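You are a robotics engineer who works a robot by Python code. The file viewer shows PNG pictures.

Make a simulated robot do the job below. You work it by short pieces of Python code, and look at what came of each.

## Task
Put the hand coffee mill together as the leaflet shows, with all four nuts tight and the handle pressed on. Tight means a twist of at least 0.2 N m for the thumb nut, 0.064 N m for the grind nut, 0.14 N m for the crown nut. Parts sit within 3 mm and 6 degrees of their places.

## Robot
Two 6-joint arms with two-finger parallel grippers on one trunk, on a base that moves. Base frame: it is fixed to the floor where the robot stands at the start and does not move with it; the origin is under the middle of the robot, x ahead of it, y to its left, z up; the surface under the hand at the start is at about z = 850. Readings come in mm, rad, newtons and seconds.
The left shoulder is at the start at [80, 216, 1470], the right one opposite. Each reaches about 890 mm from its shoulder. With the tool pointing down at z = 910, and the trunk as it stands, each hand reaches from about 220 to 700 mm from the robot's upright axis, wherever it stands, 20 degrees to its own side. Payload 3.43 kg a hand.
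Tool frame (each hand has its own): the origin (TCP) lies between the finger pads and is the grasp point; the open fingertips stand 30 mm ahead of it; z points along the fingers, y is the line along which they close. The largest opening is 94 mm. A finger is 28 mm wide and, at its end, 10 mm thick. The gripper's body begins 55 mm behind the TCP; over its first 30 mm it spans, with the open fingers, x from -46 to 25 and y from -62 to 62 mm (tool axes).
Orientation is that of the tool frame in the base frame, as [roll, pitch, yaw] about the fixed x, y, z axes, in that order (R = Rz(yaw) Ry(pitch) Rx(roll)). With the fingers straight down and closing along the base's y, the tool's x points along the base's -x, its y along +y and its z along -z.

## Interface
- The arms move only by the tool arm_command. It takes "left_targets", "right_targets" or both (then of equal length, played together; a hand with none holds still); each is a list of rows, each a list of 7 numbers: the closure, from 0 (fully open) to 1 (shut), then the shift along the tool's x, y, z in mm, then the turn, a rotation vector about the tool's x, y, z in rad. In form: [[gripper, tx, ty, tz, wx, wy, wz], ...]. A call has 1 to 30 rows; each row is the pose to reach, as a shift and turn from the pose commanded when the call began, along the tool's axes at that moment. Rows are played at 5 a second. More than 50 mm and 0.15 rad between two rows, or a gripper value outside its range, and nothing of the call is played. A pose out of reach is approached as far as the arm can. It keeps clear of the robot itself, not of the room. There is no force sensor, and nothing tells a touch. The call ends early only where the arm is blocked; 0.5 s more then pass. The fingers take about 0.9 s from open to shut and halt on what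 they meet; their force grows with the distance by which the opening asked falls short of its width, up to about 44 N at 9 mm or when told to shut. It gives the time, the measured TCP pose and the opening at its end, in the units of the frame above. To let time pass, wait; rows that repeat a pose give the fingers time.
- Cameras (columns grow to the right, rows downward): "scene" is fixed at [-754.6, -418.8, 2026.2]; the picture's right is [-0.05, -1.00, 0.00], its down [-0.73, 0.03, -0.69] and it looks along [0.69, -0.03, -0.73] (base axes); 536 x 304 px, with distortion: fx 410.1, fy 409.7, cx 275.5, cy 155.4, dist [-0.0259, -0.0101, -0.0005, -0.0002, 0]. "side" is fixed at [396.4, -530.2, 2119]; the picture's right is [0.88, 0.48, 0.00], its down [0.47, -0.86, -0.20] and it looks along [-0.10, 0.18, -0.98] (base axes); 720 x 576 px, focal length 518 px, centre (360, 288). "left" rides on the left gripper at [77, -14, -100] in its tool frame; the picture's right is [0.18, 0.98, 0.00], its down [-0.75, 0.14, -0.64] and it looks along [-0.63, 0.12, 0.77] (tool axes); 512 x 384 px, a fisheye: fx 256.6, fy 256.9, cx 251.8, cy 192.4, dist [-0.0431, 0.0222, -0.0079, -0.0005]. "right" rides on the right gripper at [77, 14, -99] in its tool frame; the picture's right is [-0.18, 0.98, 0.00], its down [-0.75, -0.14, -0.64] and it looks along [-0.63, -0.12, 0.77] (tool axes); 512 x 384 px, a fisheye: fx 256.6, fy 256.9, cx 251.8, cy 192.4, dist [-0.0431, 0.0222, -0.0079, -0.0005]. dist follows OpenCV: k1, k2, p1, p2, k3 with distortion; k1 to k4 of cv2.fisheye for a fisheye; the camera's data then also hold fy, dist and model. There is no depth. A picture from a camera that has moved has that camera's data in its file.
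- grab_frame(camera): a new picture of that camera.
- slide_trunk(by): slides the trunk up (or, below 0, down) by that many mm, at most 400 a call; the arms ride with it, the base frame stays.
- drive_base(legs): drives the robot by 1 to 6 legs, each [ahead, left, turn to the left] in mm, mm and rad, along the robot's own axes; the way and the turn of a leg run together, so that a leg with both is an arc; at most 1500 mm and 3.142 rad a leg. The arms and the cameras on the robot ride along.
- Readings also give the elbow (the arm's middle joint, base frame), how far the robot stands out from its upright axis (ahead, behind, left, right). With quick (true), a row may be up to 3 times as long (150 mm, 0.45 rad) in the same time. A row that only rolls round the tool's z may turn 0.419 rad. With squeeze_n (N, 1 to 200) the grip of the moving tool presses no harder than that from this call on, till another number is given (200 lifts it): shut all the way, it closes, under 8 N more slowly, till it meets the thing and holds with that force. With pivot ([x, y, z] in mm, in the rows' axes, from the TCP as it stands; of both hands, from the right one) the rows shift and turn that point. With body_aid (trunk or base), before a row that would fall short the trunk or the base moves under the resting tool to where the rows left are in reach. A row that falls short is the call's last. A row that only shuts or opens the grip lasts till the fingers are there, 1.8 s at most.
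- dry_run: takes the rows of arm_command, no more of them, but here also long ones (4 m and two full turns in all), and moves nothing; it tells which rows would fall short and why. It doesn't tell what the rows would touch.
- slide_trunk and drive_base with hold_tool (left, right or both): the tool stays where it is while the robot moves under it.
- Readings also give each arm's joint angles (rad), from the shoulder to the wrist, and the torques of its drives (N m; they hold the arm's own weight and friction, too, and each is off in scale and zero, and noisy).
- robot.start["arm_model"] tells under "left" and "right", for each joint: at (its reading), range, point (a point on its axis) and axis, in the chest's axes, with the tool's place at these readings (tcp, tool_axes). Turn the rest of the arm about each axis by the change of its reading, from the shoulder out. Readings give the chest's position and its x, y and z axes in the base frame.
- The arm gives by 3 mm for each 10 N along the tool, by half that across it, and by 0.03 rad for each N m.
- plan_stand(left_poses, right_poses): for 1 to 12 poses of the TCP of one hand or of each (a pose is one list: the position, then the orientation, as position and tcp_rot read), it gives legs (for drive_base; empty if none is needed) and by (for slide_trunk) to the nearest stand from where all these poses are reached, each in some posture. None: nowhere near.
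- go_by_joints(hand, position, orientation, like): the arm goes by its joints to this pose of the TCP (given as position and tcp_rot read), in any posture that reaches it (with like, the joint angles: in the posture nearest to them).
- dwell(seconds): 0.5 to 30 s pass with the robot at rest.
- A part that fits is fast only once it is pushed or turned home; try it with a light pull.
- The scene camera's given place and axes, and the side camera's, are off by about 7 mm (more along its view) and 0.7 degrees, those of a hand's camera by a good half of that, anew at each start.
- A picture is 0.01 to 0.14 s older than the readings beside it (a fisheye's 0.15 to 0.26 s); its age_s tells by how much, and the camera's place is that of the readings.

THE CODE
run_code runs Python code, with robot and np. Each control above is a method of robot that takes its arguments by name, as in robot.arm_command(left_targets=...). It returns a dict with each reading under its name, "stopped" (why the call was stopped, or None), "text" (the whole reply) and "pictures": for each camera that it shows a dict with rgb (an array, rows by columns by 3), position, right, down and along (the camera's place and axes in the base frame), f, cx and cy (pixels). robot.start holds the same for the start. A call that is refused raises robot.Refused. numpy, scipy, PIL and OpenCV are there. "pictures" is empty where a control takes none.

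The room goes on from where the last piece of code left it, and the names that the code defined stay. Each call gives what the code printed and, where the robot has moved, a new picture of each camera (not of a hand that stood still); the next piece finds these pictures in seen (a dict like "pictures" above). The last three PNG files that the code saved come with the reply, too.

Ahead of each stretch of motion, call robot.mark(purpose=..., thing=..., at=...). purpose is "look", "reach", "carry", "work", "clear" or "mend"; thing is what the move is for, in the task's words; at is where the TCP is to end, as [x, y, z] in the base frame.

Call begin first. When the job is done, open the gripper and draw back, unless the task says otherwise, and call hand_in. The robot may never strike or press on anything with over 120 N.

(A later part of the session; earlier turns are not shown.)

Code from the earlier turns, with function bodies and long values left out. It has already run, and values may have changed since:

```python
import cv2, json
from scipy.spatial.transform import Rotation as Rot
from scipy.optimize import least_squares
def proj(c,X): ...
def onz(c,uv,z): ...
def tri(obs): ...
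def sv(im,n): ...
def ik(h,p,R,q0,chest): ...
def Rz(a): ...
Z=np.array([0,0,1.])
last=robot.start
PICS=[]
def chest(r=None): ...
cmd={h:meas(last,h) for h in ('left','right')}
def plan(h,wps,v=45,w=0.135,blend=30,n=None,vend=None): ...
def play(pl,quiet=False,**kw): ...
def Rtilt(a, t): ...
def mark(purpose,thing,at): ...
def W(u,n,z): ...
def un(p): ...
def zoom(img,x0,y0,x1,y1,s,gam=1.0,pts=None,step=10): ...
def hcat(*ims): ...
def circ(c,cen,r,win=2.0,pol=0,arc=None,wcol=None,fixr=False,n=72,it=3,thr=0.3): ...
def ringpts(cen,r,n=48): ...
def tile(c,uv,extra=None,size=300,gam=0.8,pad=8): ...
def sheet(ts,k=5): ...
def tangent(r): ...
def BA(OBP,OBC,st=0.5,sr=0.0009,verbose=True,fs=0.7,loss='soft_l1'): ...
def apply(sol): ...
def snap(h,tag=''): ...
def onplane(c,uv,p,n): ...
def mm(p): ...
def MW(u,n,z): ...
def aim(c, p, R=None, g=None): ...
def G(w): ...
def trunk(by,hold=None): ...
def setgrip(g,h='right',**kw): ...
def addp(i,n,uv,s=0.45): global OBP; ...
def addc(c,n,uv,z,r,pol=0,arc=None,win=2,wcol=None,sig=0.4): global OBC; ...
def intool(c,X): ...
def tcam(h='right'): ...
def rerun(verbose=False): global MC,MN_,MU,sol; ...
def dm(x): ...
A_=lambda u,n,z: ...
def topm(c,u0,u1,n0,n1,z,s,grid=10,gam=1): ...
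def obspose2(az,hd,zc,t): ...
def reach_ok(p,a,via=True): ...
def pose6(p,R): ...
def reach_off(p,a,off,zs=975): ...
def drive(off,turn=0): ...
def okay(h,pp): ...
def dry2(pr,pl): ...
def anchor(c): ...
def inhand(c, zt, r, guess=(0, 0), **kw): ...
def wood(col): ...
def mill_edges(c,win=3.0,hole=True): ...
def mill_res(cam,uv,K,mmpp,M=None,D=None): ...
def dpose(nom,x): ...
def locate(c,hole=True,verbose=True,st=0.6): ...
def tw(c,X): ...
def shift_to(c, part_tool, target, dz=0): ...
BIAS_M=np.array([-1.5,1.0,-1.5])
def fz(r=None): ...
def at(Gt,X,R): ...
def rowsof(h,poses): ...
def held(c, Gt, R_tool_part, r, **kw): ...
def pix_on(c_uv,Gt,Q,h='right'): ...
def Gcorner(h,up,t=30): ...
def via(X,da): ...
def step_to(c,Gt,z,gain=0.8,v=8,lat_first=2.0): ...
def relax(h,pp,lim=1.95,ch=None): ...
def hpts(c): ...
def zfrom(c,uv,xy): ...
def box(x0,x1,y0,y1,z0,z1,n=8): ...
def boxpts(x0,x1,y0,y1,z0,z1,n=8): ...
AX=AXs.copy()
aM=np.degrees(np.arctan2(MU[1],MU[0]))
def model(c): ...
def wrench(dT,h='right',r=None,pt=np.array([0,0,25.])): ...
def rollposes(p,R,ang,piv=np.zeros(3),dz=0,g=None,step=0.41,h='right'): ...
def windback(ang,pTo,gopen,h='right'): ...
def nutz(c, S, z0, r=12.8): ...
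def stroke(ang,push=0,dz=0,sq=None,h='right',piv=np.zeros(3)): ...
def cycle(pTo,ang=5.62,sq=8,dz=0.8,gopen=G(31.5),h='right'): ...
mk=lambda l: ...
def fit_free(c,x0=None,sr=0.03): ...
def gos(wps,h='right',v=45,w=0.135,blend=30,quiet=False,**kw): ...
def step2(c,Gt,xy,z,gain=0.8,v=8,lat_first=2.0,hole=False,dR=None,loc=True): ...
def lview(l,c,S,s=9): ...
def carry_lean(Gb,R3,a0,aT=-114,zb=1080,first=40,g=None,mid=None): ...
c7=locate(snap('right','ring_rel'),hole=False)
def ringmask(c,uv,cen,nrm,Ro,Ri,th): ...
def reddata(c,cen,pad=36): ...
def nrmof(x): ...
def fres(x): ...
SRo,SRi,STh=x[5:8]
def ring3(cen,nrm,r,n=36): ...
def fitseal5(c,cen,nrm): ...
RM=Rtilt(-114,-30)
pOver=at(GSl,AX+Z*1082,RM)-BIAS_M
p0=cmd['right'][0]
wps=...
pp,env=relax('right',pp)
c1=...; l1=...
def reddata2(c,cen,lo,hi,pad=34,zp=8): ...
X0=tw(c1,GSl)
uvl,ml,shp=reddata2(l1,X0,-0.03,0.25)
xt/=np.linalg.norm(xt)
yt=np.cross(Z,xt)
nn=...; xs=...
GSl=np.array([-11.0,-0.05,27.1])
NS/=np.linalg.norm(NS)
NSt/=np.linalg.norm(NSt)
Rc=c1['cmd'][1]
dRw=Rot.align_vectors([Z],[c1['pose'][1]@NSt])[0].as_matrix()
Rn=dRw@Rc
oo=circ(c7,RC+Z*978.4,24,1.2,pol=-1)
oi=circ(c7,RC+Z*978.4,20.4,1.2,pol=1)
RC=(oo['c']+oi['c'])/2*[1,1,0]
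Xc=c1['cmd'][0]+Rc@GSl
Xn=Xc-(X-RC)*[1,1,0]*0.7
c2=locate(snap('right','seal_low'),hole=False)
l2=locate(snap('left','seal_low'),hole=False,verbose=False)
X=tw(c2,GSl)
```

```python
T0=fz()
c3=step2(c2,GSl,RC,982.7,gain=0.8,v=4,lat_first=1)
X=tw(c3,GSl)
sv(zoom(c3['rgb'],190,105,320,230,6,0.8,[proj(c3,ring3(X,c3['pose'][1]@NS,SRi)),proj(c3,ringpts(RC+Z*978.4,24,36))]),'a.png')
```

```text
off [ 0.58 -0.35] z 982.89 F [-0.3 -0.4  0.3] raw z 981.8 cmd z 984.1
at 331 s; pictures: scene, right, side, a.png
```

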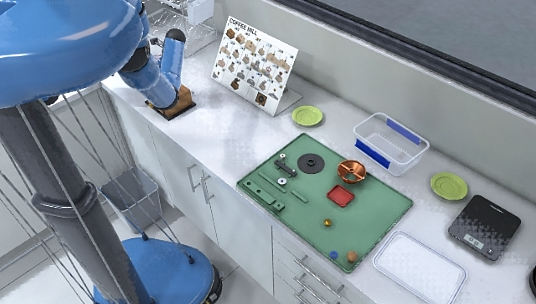

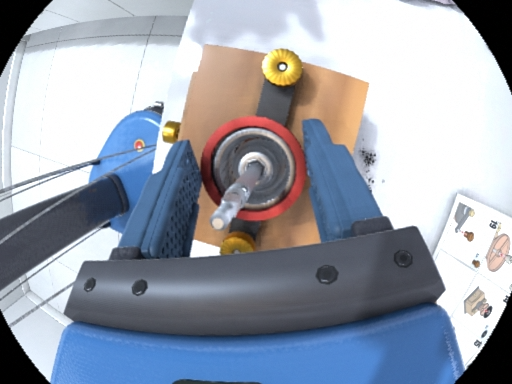

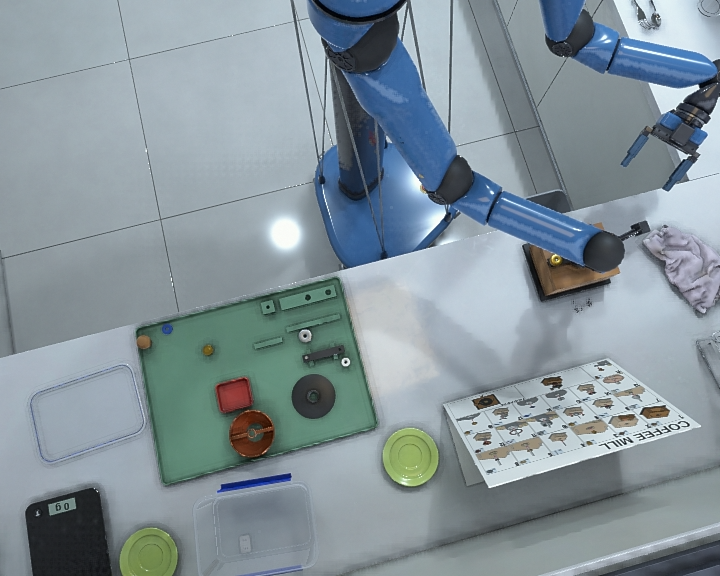

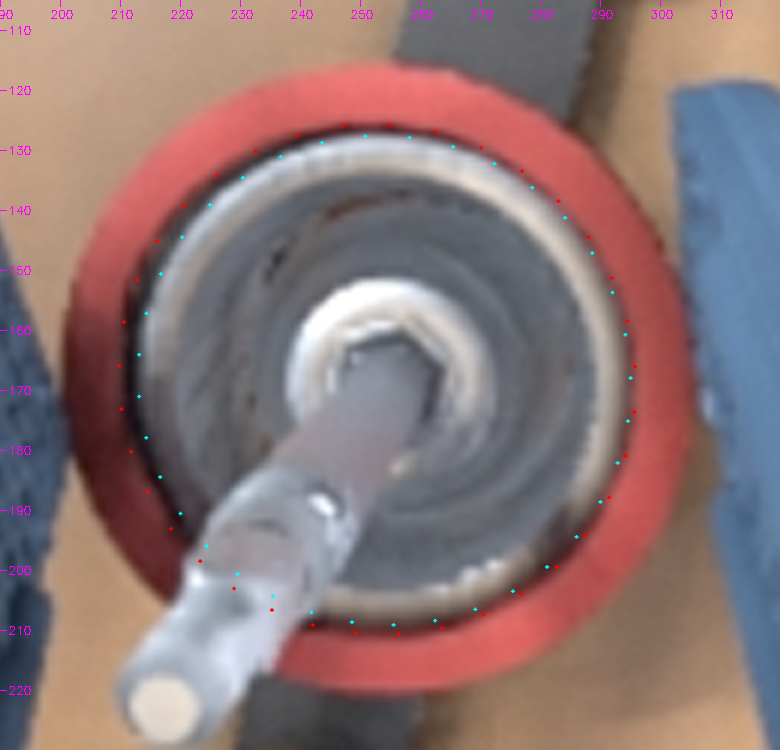

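```python
c4=step2(c3,GSl,RC,976.0,gain=0.45,v=3,lat_first=0.5)
X=tw(c4,GSl); l4=locate(snap('left','seal_in'),hole=False,verbose=False)
sv(hcat(zoom(c4['rgb'],190,105,320,250,4.5,0.8,[proj(c4,ring3(X,c4['pose'][1]@NS,SRi))]),tile(l4,proj(l4,ring3(X,c4['pose'][1]@NS,27.2)),size=600,pad=12,gam=0.6)),'a.png')
```

```text
off [0.63 0.4 ] z 977.71 F [0.1 0.6 4.5] raw z 977.1 cmd z 977.3
at 332 s; pictures: scene, right, side, a.png
```

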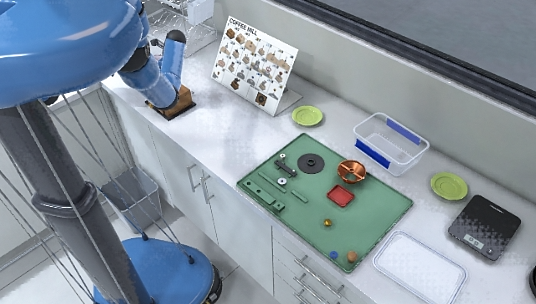

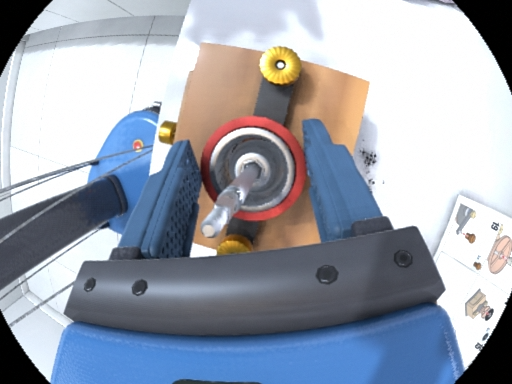

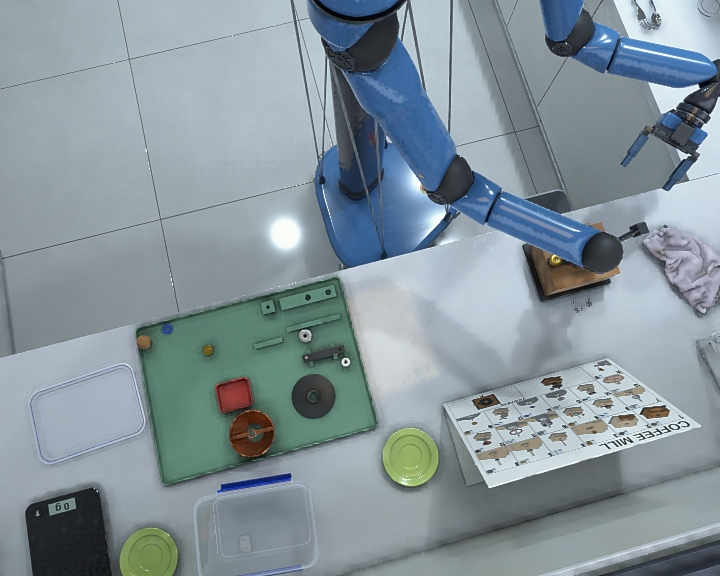

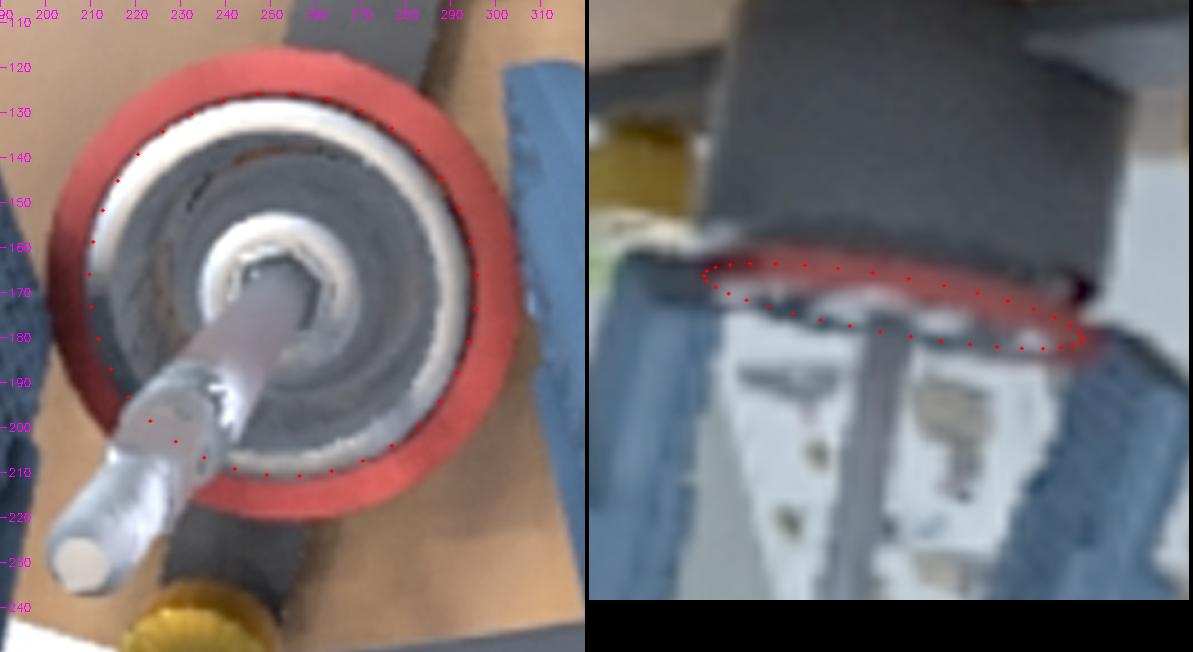

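```python
mark('clear','seal ring',cmd['right'][0])
play({'right':[(cmd['right'][0]+Z*0.8,cmd['right'][1],G(66)),(cmd['right'][0]+Z*1.2,cmd['right'][1],G(68)),(cmd['right'][0]+Z*1.2,cmd['right'][1],G(68)),(cmd['right'][0]+Z*1.2,cmd['right'][1],G(68))]})
c5=locate(snap('right','seal_rel'),hole=False); l5=locate(snap('left','seal_rel'),hole=False,verbose=False); print(wrench(fz()-T0))
X=RC+Z*972.9
sv(hcat(zoom(c5['rgb'],190,105,320,250,4.5,0.8,[proj(c5,ringpts(X,SRo))]),tile(l5,proj(l5,ringpts(X,SRo,30)),size=600,pad=12,gam=0.6)),'a.png')
```

```text
right t 333.5 p [ 697.5   -0.2 1005.3] err [-1.03  0.26 -2.28] rot err [0.16 0.11 0.14] w 71.6 q [-0.25  0.48  0.    1.28  0.45 -1.61  2.03] chest z 1469.2 stop None
200 right dp [ 0.61 -0.2   0.83] dr [-0.01 -0.   -0.01] n [36 13 18 13  0] med [-0.07, -0.19, -0.01, 0.19, None] mad 0.12
[0.1 0.  0.2]
at 334 s; pictures: scene, right, side, a.png
```

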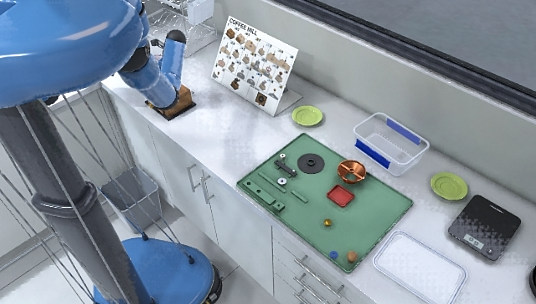

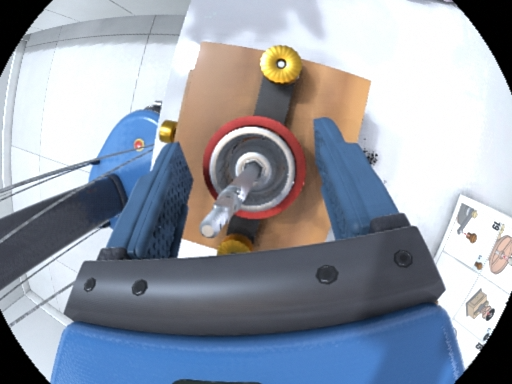

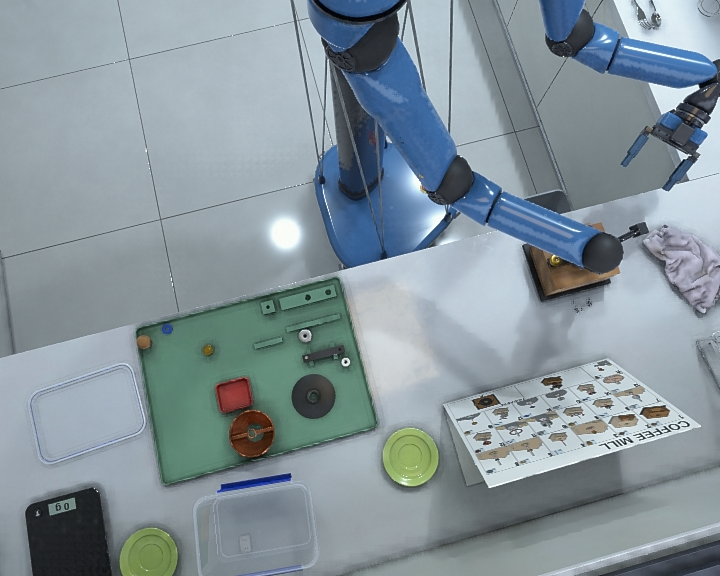

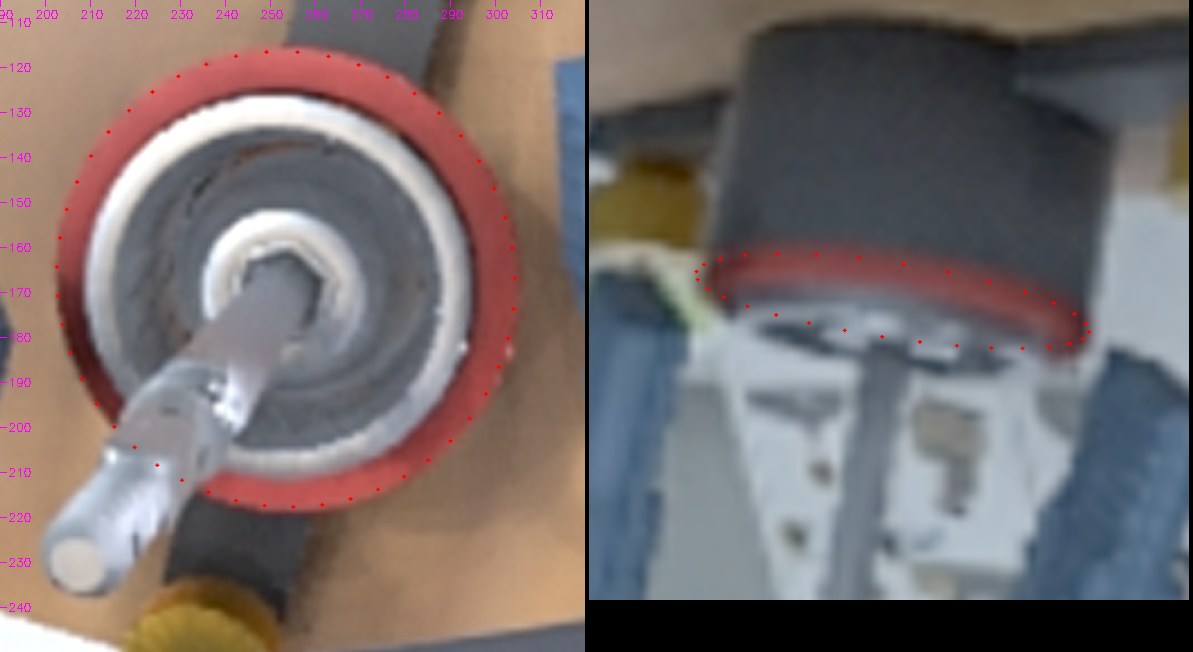

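```python
hp=W(-336,683,885); cand=[]
for c in PICS:
    if c['cam']=='right' and 'pose' in c:
        uv=proj(c,hp); dist=np.linalg.norm(hp-c['position'])
        if 15<uv[0]<500 and 10<uv[1]<290 and dist<420 and np.hypot(uv[0]-252,uv[1]-192)<265: cand.append(c['id'])
print([(i,un(PICS[i]['position']).round()) for i in cand])
sv(sheet([tile(PICS[i],proj(PICS[i],np.vstack([ringpts(hp+Z*20,54,2),ringpts(hp-Z*30,30,2),ringpts(hp+Z*20,54,4)])),size=330,pad=12,gam=0.8) for i in cand[:16]],4),'a.png')
lf=[]
for i in (8,10,11): lf.append(PICS[i]['rgb'][::-1,::-1])
sv(hcat(*lf),'b.png')
sv(hcat(zoom(c4['rgb'],420,190,512,330,5,1.2,step=0),zoom(PICS[10]['rgb'],400,0,500,90,6,1.2,step=0)[::-1,::-1]),'c.png')
```

```text
[(12, array([ -37.,  517., 1065.])), (13, array([-220.,  559., 1065.])), (43, array([-223.,  370., 1060.])), (96, array([-489.,  674., 1266.])), (100, array([-487.,  671., 1211.])), (172, array([-336.,  471., 1047.]))]
at 334 s; pictures: a.png, b.png, c.png
```

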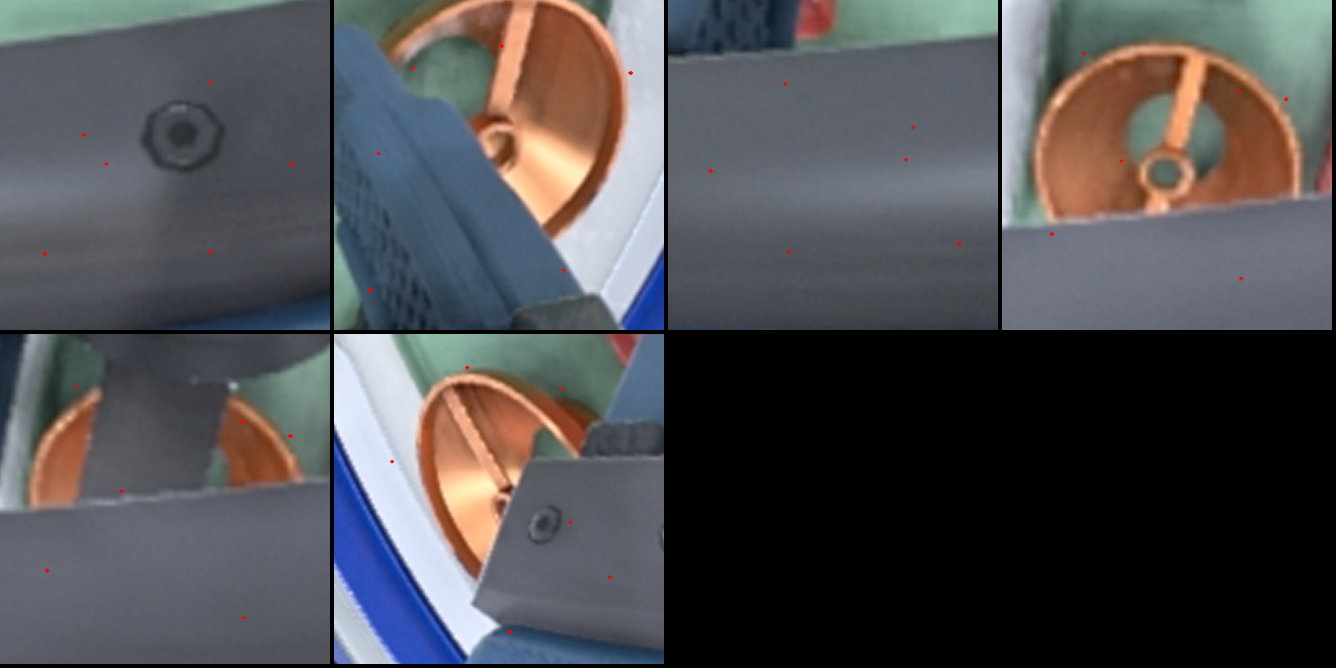

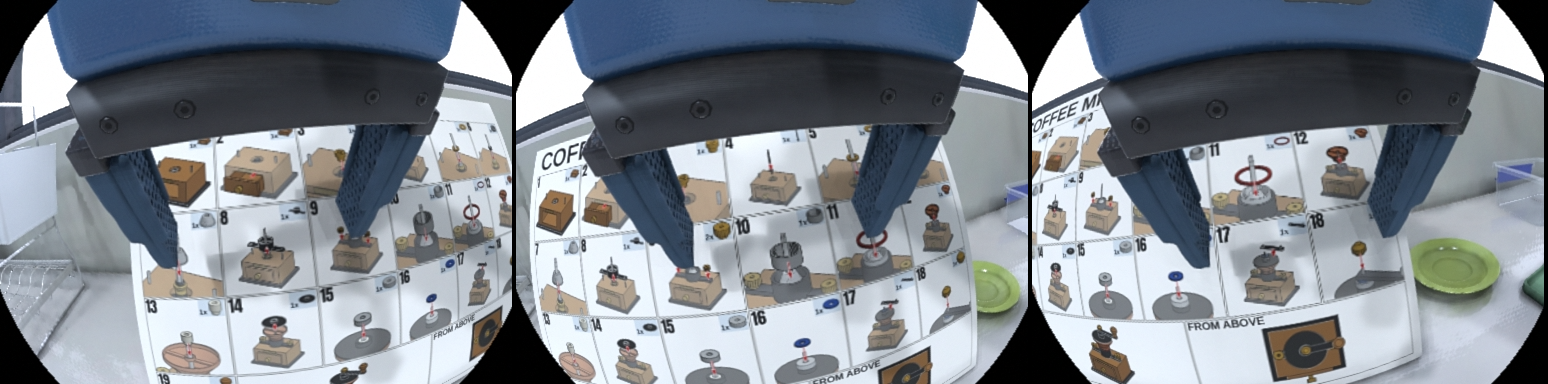

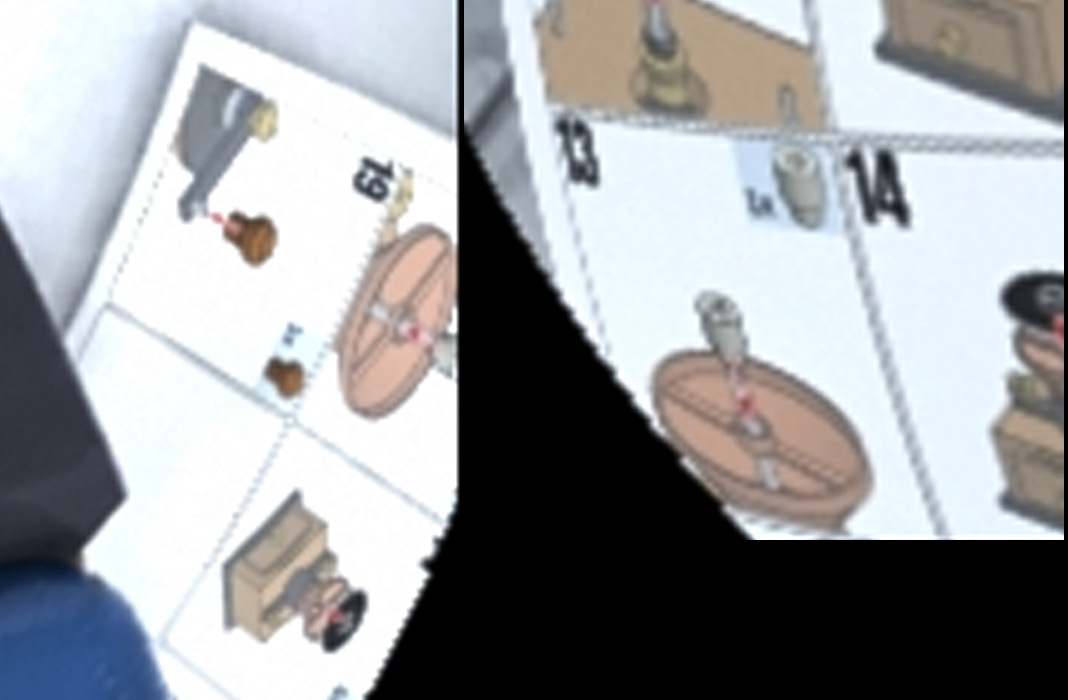

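```python
sv(hcat(zoom(PICS[13]['rgb'],350,90,455,200,5,0.8),zoom(PICS[96]['rgb'],200,200,285,262,7,0.8)),'a.png')
sv(hcat(zoom(PICS[172]['rgb'],35,220,120,310,6,0.8),zoom(PICS[174]['rgb'],10,230,95,340,5,0.8)),'b.png')
for i in (13,96,172,174): print(un(PICS[i]['position']))
```

```text
[-220.34  559.43 1065.26]
[-488.72  673.54 1265.54]
[-336.11  470.62 1047.38]
[-337.4   467.75 1011.29]
at 334 s; pictures: a.png, b.png
```

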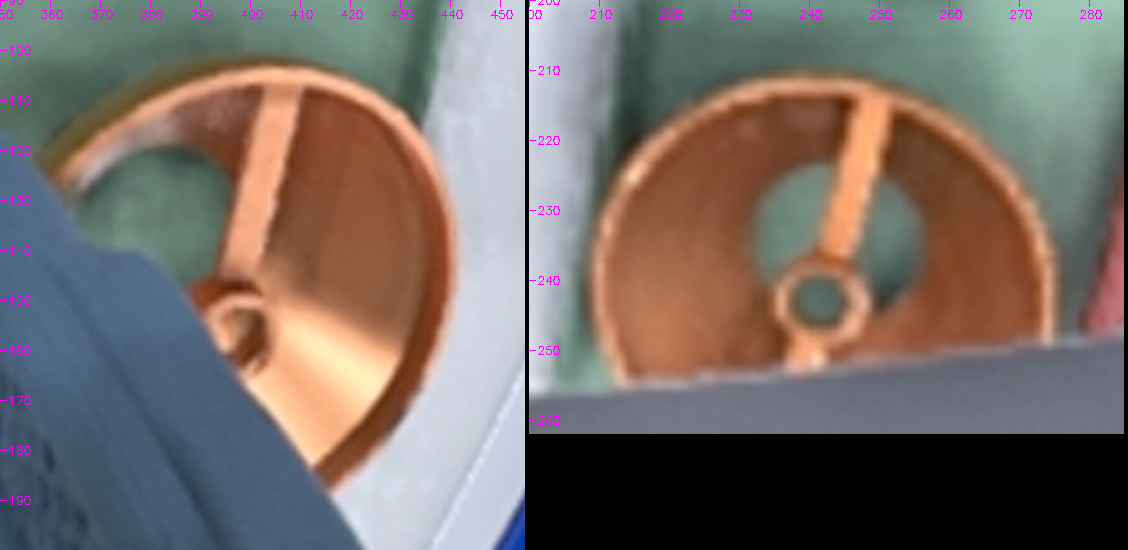

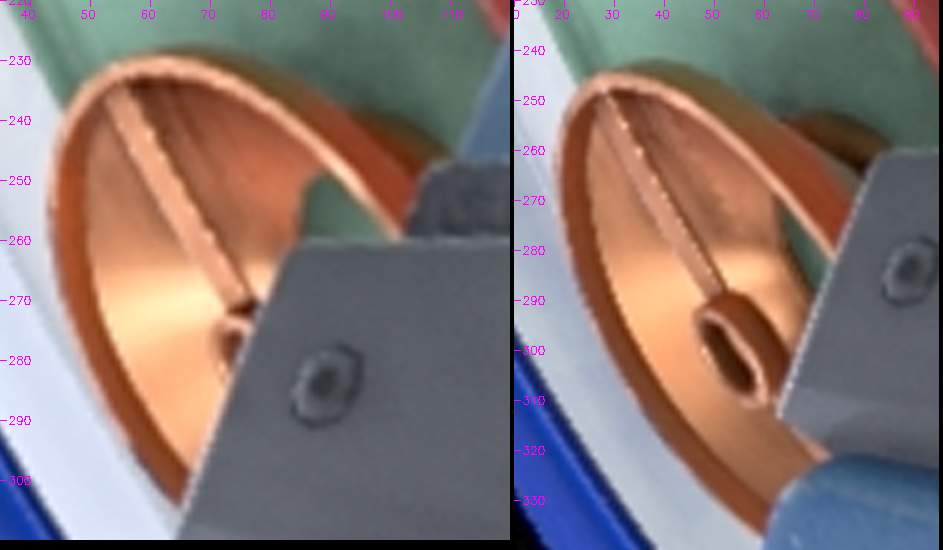

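```python
X,e=tri([(PICS[13],(397.3,157)),(PICS[96],(242,243.2)),(PICS[174],(53.5,301))]); print('hub top',un(X),e); HUB=X
def fitcirc(obs,x0):
    def f(x):
        out=[]
        for c,uv in obs:
            Xp=onz(c,np.array(uv,float),x[2]); out.append(np.linalg.norm(Xp[:,:2]-x[:2],axis=1)-x[3])
        return np.concatenate(out)
    s=least_squares(f,x0,loss='soft_l1',f_scale=0.5); return s.x,np.abs(s.fun).mean()
rimobs=[(PICS[13],[(360,123.5),(380,109),(404,103),(425,109.5),(438,126),(441.3,143),(437,163),(425,180)]),
        (PICS[96],[(213,253),(209.3,238),(213,225),(225,214.3),(240,210.7),(258,214),(271,226),(275.2,242)]),
        (PICS[172],[(43.5,250),(47,237),(62,229.5),(80,236),(97,252),(46,270),(56,293)]),
        (PICS[174],[(19,262),(22,249),(31,244.7),(48,254),(62,269),(23,287),(36,312),(55,333)])]
x,e=fitcirc(rimobs,np.r_[HUB[:2],897,50]); print('rim',un(x[:3]),x[3],e); RIM=x
bobs=[(PICS[13],[(366,130),(373,121),(383,119),(392,123),(396.5,130)]),(PICS[96],[(232.3,232),(236,225.5),(243,223),(252,226),(256.3,234),(253,242)])]
x,e=fitcirc(bobs,np.r_[HUB[:2],860,22]); print('throat',un(x[:3]),x[3],e)
X,e=tri([(PICS[13],(406.5,107.5)),(PICS[96],(249.3,214)),(PICS[172],(54.5,234.5))]); print('bridge end',un(X),e)
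X2,e=tri([(PICS[13],(398.7,145.5)),(PICS[96],(244.2,236.5)),(PICS[172],(75,270.5)),(PICS[174],(50.5,288.5))]); print('bridge at hub',un(X2),e)
HP=HUB*[1,1,0]
sv(hcat(*[tile(PICS[i],proj(PICS[i],ringpts(RIM[:3],RIM[3])),[proj(PICS[i],ringpts(HUB,10,16)),proj(PICS[i],ringpts(RIM[:3]*[1,1,0]+Z*853.3,30,24))],size=420,pad=10) for i in (13,172,174)]),'a.png')
```

```text
hub top [-330.31  682.66  894.91] [array([-1.2,  0.4]), array([-0.6, -0. ]), array([0.2, 0.6])]
rim [-330.59  682.81  894.96] 52.04093425960281 0.8973479922094071
throat [-331.19  682.98  856.97] 20.529065282041696 0.32190039907539164
bridge end [-350.26  700.26  858.13] [array([-16.4,  46.9]), array([-12.6,   7.7]), array([25.7, 21.3])]
bridge at hub [-336.24  687.67  883.83] [array([-4.9, 10.8]), array([-4.1, -0. ]), array([3.4, 2.4]), array([4.9, 3.2])]
at 334 s; pictures: a.png
```

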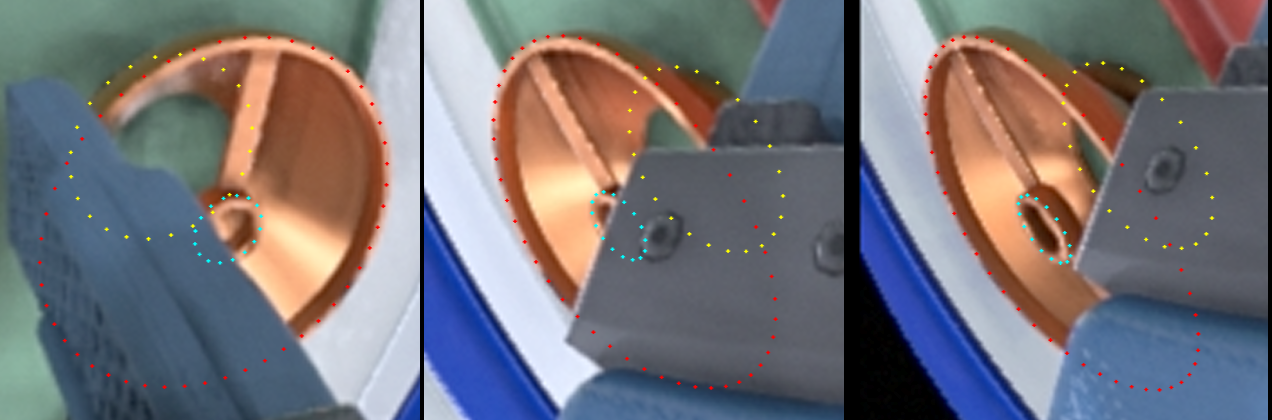

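```python
HUB=W(-330.5,682.75,895); tH=28; GHp=Gcorner(6,12,tH); RHp=Rtilt(43.15,-tH); pHp=at(GHp,HUB,RHp)
cp,cR=chest()
for dz in (-80,-100,-120):
    q,e=ik('right',pHp,RHp,[1.2,1.0,0,0.5,0,-1.1,-2.2],(cp+Z*dz,cR)); print(dz,q.round(2),round(e,1))
DZ=110; pEnd=pHp+Z*(DZ+36)
p0,R0=cmd['right']; d=Rz(-114)@[1,0,0]
wps=[(p0+d*26+Z*30,R0,G(68)),(p0+d*125+Z*30,Rtilt(-105,-20),G(60)),(W(180,575,1005),Rtilt(-62,2),G(48)),(W(-100,610,1020),Rtilt(0,-6),G(40)),(pEnd+W(70,-20,-3),Rtilt(34,-24),G(38)),(pEnd,RHp,G(38))]
pr=plan('right',wps,v=46,w=0.135,blend=18); pr,env=relax('right',pr); print(len(pr),env)
if okay('right',pr):
    mark('reach','hopper',pHp)
    play({'right':pr})
    trunk(-DZ,hold='left')
    p1=snap('right','hop_hover')
    oo=circ(p1,HUB,52,3,arc=[(100,350)]); oh=circ(p1,oo['c'],7,2); oh2=circ(p1,oo['c'],10,1.2); print(un(oo['c']),oo['r'],un(oh['c']),oh['r'],un(oh2['c']),oh2['r'],intool(p1,oh['c']))
    sv(zoom(p1['rgb'],160,60,360,260,4,0.8,[oo['uv'],oh['uv'],oh2['uv']]),'a.png')
```

```text
-80 [ 1.06  0.78  0.    0.71 -0.44 -1.27 -1.99] 0.0
-100 [ 1.06  0.77  0.    0.8  -0.44 -1.34 -2.03] 0.0
-120 [ 1.06  0.76  0.    0.88 -0.43 -1.4  -2.06] 0.0
25 [0.  0.  0.  0.6 1.8 3.  4.  3.  1.8 0.6 1.  2.  3.  4.  4.  4.  3.  1.8 0.6 0.  0.  0.  0.  0.  0. ]
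right t 339.5 p [ 223.9 -721.3 1060.4] err [-0.59 -0.3  -1.66] rot err [-0.23  0.12  0.13] w 38.5 q [ 1.06  0.76  0.    0.96 -0.43 -1.47 -2.09] chest z 1469.2 stop None
right t 341.7 p [ 222.7 -722.2  952.1] err [-1.79 -1.2   0.04] rot err [-0.26  0.09 -0.02] w 38.5 q [ 1.06  0.76  0.    0.96 -0.43 -1.47 -2.09] chest z 1360.6 stop None
left t 341.7 p [ 729.4  215.7 1053. ] err [-0.19  1.35  0.08] rot err [-0.04  0.02  0.23] w 93.9 q [ 0.37  0.43  0.    1.62  1.13 -1.97 -1.23] chest z 1360.6 stop None
[-326.54  682.27  895.  ] 53.63894369665177 [-328.2   682.53  895.  ] 8.240019249959396 [-326.91  683.24  895.  ] 10.507140314515166 [-24.42   0.09  51.56]
at 342 s; pictures: scene, right, side, a.png
```

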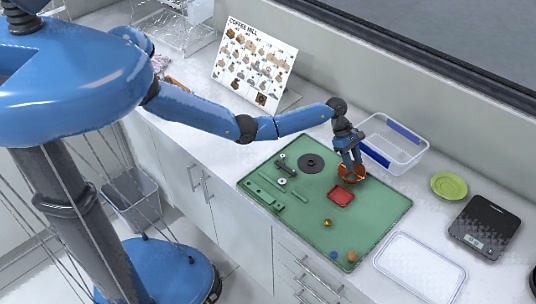

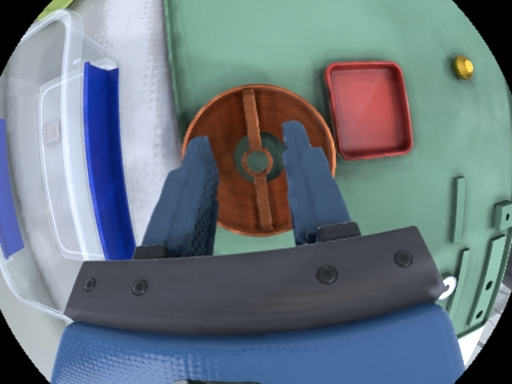

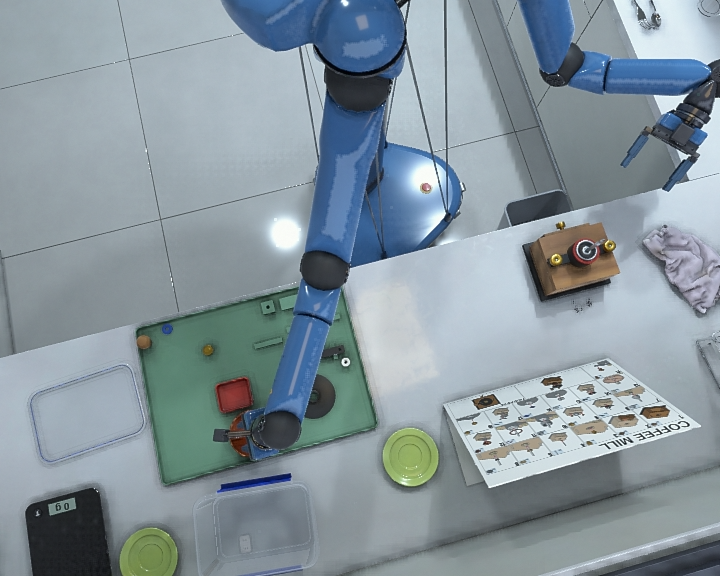

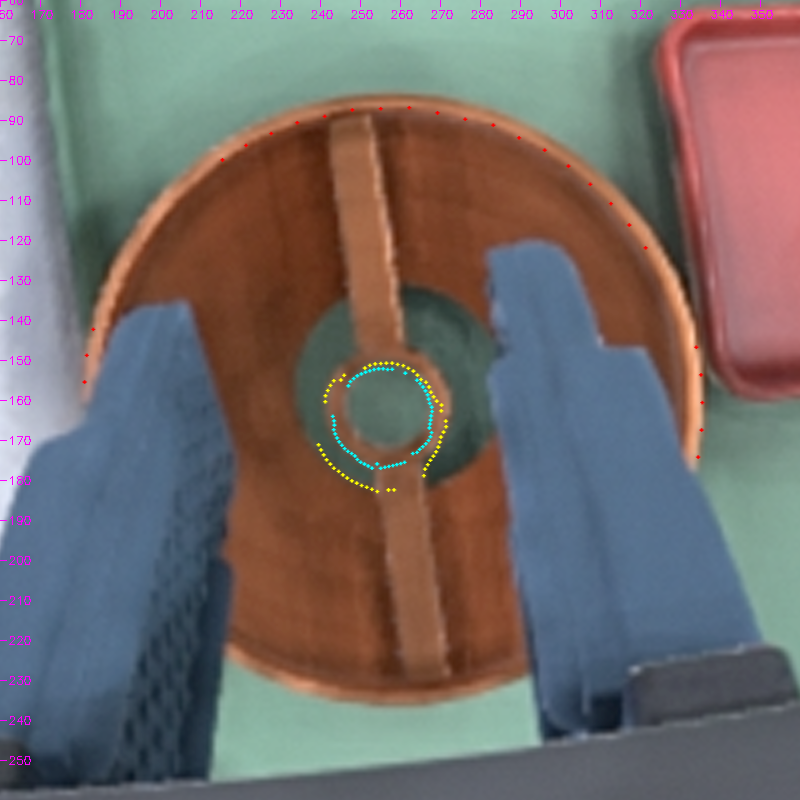

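```python
def hopfit(c,cen):
    oo=circ(c,cen,53,3.5,wcol=np.array([-1,0.6,0.6]),arc=[(125,320)]); oh=circ(c,oo['c'],7.3,2,wcol=np.array([1,-0.6,-0.4])); oh2=circ(c,oh['c'],10,1.5,wcol=np.array([-1,0.6,0.4]),arc=[(75,195),(255,375)])
    print('rim',un(oo['c']),oo['r'].round(2),'hole',un(oh['c']),oh['r'].round(2),'hub',un(oh2['c']),oh2['r'].round(2),'tool',intool(c,oh['c'])); return oo,oh,oh2
oo,oh,oh2=hopfit(p1,HUB)
b1=onz(p1,np.array([247.8,91.]),891); b2=onz(p1,np.array([266.2,227.]),891); dd=b2-b1; print('bridge',np.degrees(np.arctan2(dd[1],dd[0])))
p=onz(p1,np.array([[242.7,91],[253,91]]),891); print(np.linalg.norm(p[0]-p[1]))
sv(zoom(p1['rgb'],160,60,360,260,4,0.8,[oo['uv'],oh['uv'],oh2['uv']]),'a.png')
rimobs2=rimobs+[(p1,oo['uv'][::3])]
print(fitcirc(rimobs2,RIM))
```

```text
rim [-329.55  681.63  895.  ] 53.31 hole [-330.26  681.29  895.  ] 7.23 hub [-330.    681.41  895.  ] 10.3 tool [-22.62   1.36  52.52]
bridge 41.7160292881586
7.015238019434501
(array([ 218.3 , -725.7 ,  895.35,   52.32]), np.float64(0.8076848775003967))
at 342 s; pictures: a.png
```

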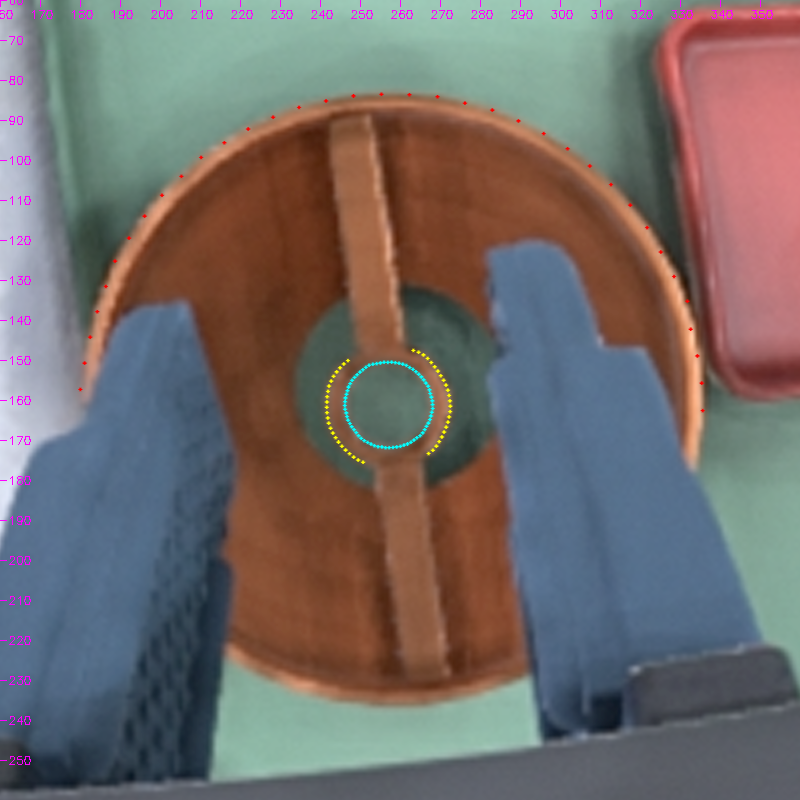

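```python
HUB1=(oh['c']+oh2['c']+oo['c'])/3
tgt=at(GHp,HUB1,RHp); a_=aim(p1,tgt,None,G(34))
a0=a_[0]*1.0; a0[:2]=0.7*a0[:2]+0.3*cmd['right'][0][:2]
gos([(a0+Z*18,None,G(36)),(a0,None,G(34))],v=15,blend=5)
p2=snap('right','hop_down'); oo,oh,oh2=hopfit(p2,HUB1); print(GHp)
sv(zoom(p2['rgb'],140,50,370,260,4,0.8,[oo['uv'],oh['uv'],oh2['uv']]),'a.png')
```

```text
right t 343.3 p [ 224.7 -718.4  913.1] err [-0.83  0.55 -3.05] rot err [-0.23  0.13 -0.04] w 35.3 q [ 1.05  0.75  0.    0.85 -0.44 -1.37 -2.04] chest z 1360.6 stop None
rim [-329.85  681.24  895.  ] 52.4 hole [-330.22  680.86  895.  ] 7.19 hub [-329.78  680.92  895.  ] 10.13 tool [-1.84  0.88 20.66]
[-3.07  0.   22.22]
at 343 s; pictures: scene, right, side, a.png
```

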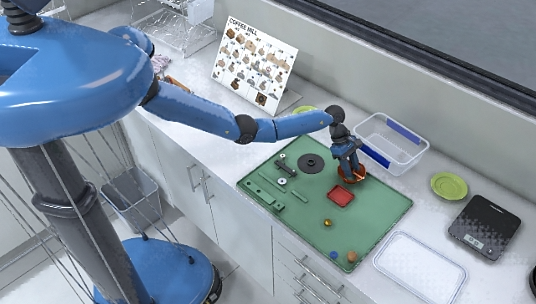

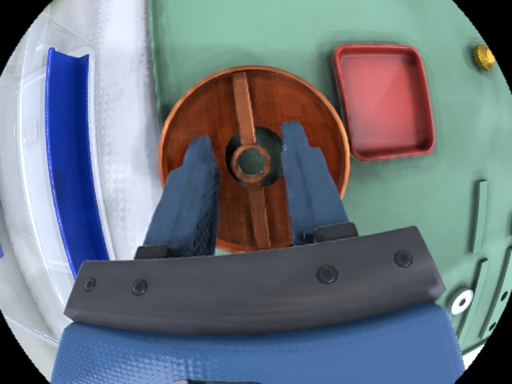

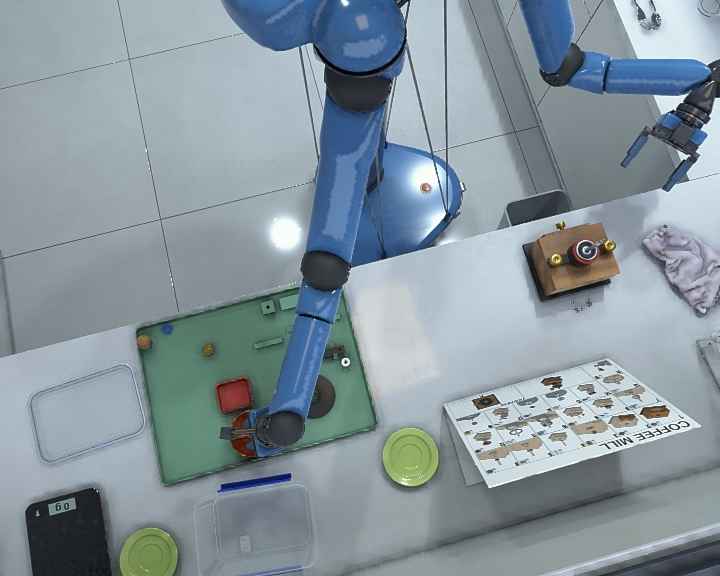

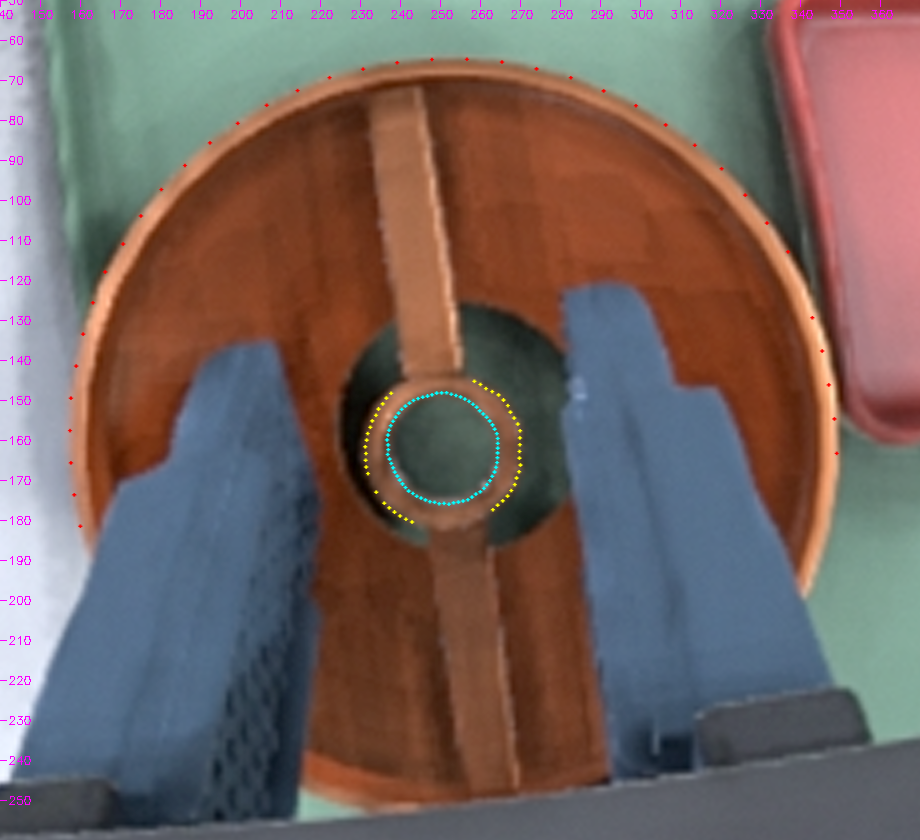

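```python
setgrip(1.0,squeeze_n=35)
p3=snap('right','hop_grip'); 
oo=circ(p3,HUB1,52.4,3,wcol=np.array([-1,0.6,0.6]),arc=[(125,320)]); oh=circ(p3,oo['c'],7.2,2,wcol=np.array([1,-0.6,-0.4])); print(intool(p3,oo['c']),oo['r'],intool(p3,oh['c']),oh['r'])
if last['right_width']>14:
    mark('carry','hopper',cmd['right'][0]+Z*DZ)
    trunk(DZ,hold='left')
    p4=snap('right','hop_up')
    sv(hcat(zoom(p3['rgb'],140,50,370,260,2.6,0.8,[oo['uv'],oh['uv']]),zoom(p4['rgb'],140,50,370,260,2.6,0.8,[oo['uv'],oh['uv']])),'a.png')
```

```text
right t 344.5 p [ 224.7 -718.5  912.9] err [-0.83  0.45 -3.25] rot err [-0.11 -0.15 -0.16] w 19.3 q [ 1.06  0.75  0.    0.85 -0.43 -1.37 -2.04] chest z 1360.6 stop None
[-2.09 -0.38 20.11] 52.545739622477264 [-1.41  0.11 20.47] 6.9592032018765515
right t 346.8 p [ 225.1 -718.5 1023.8] err [-0.43  0.45 -2.35] rot err [-0.18 -0.22 -0.11] w 19.3 q [ 1.06  0.75  0.    0.86 -0.43 -1.37 -2.04] chest z 1469.6 stop None
left t 346.8 p [ 729.5  214.9 1052.8] err [-0.09  0.55 -0.12] rot err [-0.03  0.08  0.13] w 93.9 q [ 0.37  0.37  0.    1.37  1.03 -1.82 -1.52] chest z 1469.6 stop None
at 347 s; pictures: scene, right, side, a.png
```

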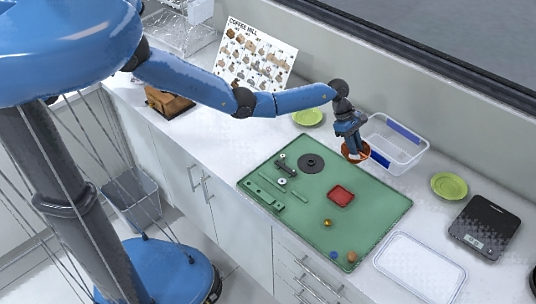

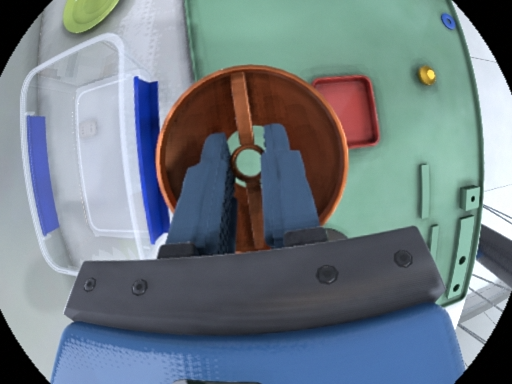

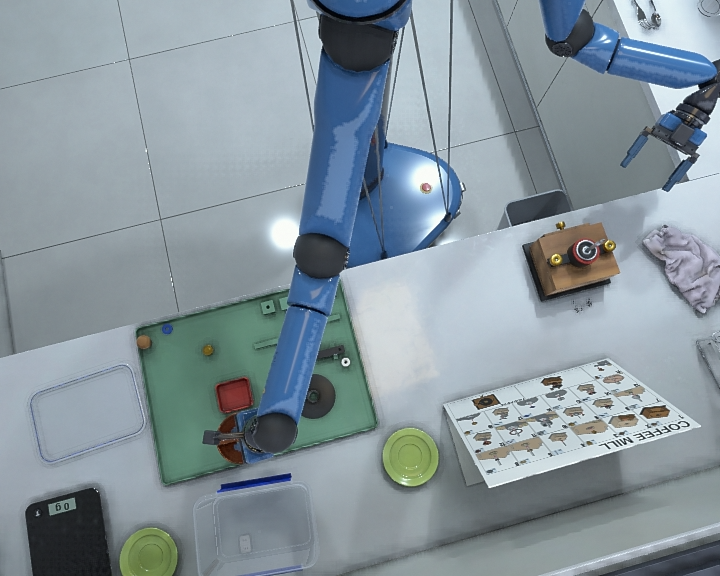

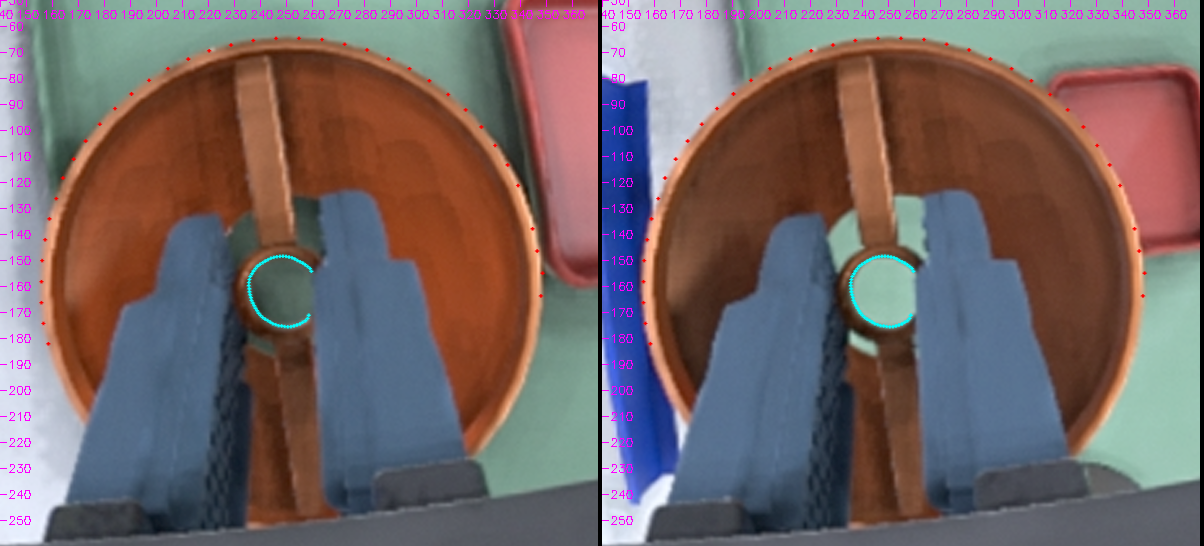

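```python
R3=p3['pose'][1]; QP=R3.T.copy(); GP=np.array([-1.75,0,20.3]); GPb=GP-QP@Z*41.7
b1=onz(p3,np.array([237.2,73.]),891); b2=onz(p3,np.array([260.5,248.]),891); dd=b2-b1; bA=np.degrees(np.arctan2(dd[1],dd[0])); print(bA)
RM=Rz(aM-180-bA)@R3
pOver=at(GPb,AX+Z*1080,RM)-BIAS_M; print(pOver)
wps=[(W(-240,640,1030),Rtilt(25,-20)),(W(-60,590,1025),Rtilt(-20,0)),(W(180,585,1025),Rtilt(-90,-2)),(MW(-190,80,1090),Rtilt(-130,-22)),(pOver+MW(-90,36,0)-MW(0,0,0),RM),(pOver,RM)]
pp=plan('right',wps,v=45,w=0.135,blend=20); pp,env=relax('right',pp); print(len(pp),env)
for p,R,g in pp[-8:]: print(mm(p+R@GPb).round(),mm(p+R@GP).round())
if okay('right',pp):
    mark('carry','hopper',at(GPb,AX+Z*974.4,RM))
    play({'right':pp+[pp[-1]]})
    c1=locate(snap('right','hop_over'),hole=False); l1=locate(snap('left','hop_over'),hole=False); print(mm(tw(c1,GP)),mm(tw(c1,GPb)))
    Xb=tw(c1,GPb); Xt=tw(c1,GP)
    sv(hcat(zoom(c1['rgb'],140,50,370,260,2.6,0.8,[oo['uv'],oh['uv'],proj(c1,ringpts(AX+Z*1063,2.5,10))]),tile(l1,proj(l1,ringpts(Xt,52.4,30)),[proj(l1,ringpts(Xb,29.9,24))],size=600,pad=12,gam=0.6)),'a.png')
```

```text
41.178873480533866
[ 694.1    -4.81 1141.96]
30 [0.  0.  0.  0.  0.  0.6 1.8 3.  3.  4.  4.  5.  5.  6.  6.  6.  5.  5.  5.8 7.  8.  7.  6.  4.8 3.6 2.4 1.2 0.  0.  0. ]
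[-231.   97. 1012.] [-225.   90. 1052.]
[-203.   89. 1022.] [-200.   84. 1064.]
[-171.   76. 1037.] [-169.   74. 1079.]
[-133.   59. 1058.] [-132.   57. 1099.]
[ -95.   42. 1077.] [ -96.   41. 1119.]
[ -56.   24. 1082.] [ -56.   24. 1123.]
[ -18.    9. 1082.] [ -18.    9. 1123.]
[   0.    2. 1082.] [   0.    2. 1123.]
right t 354.3 p [ 691.8   -5.9 1140.5] err [-2.3  -1.09 -1.46] rot err [-0.08 -0.05  0.01] w 19.3 q [-0.27  0.47  0.    1.74  0.35 -1.83  2.52] chest z 1469.6 stop None
206 right dp [-1.03 -0.52 -0.3 ] dr [-0.03  0.05  0.  ] n [18  0  5  2  0] med [0.73, None, 0.82, 0.24, None] mad 1.02
207 left dp [ 0.56 -0.11  0.44] dr [-0.    0.01  0.02] n [40 13 14 47  0] med [-0.07, -0.12, 0.08, 0.01, None] mad 0.24
[  -3.64    1.66 1121.63] [  -3.73    1.73 1079.93]
at 354 s; pictures: scene, right, side, a.png
```

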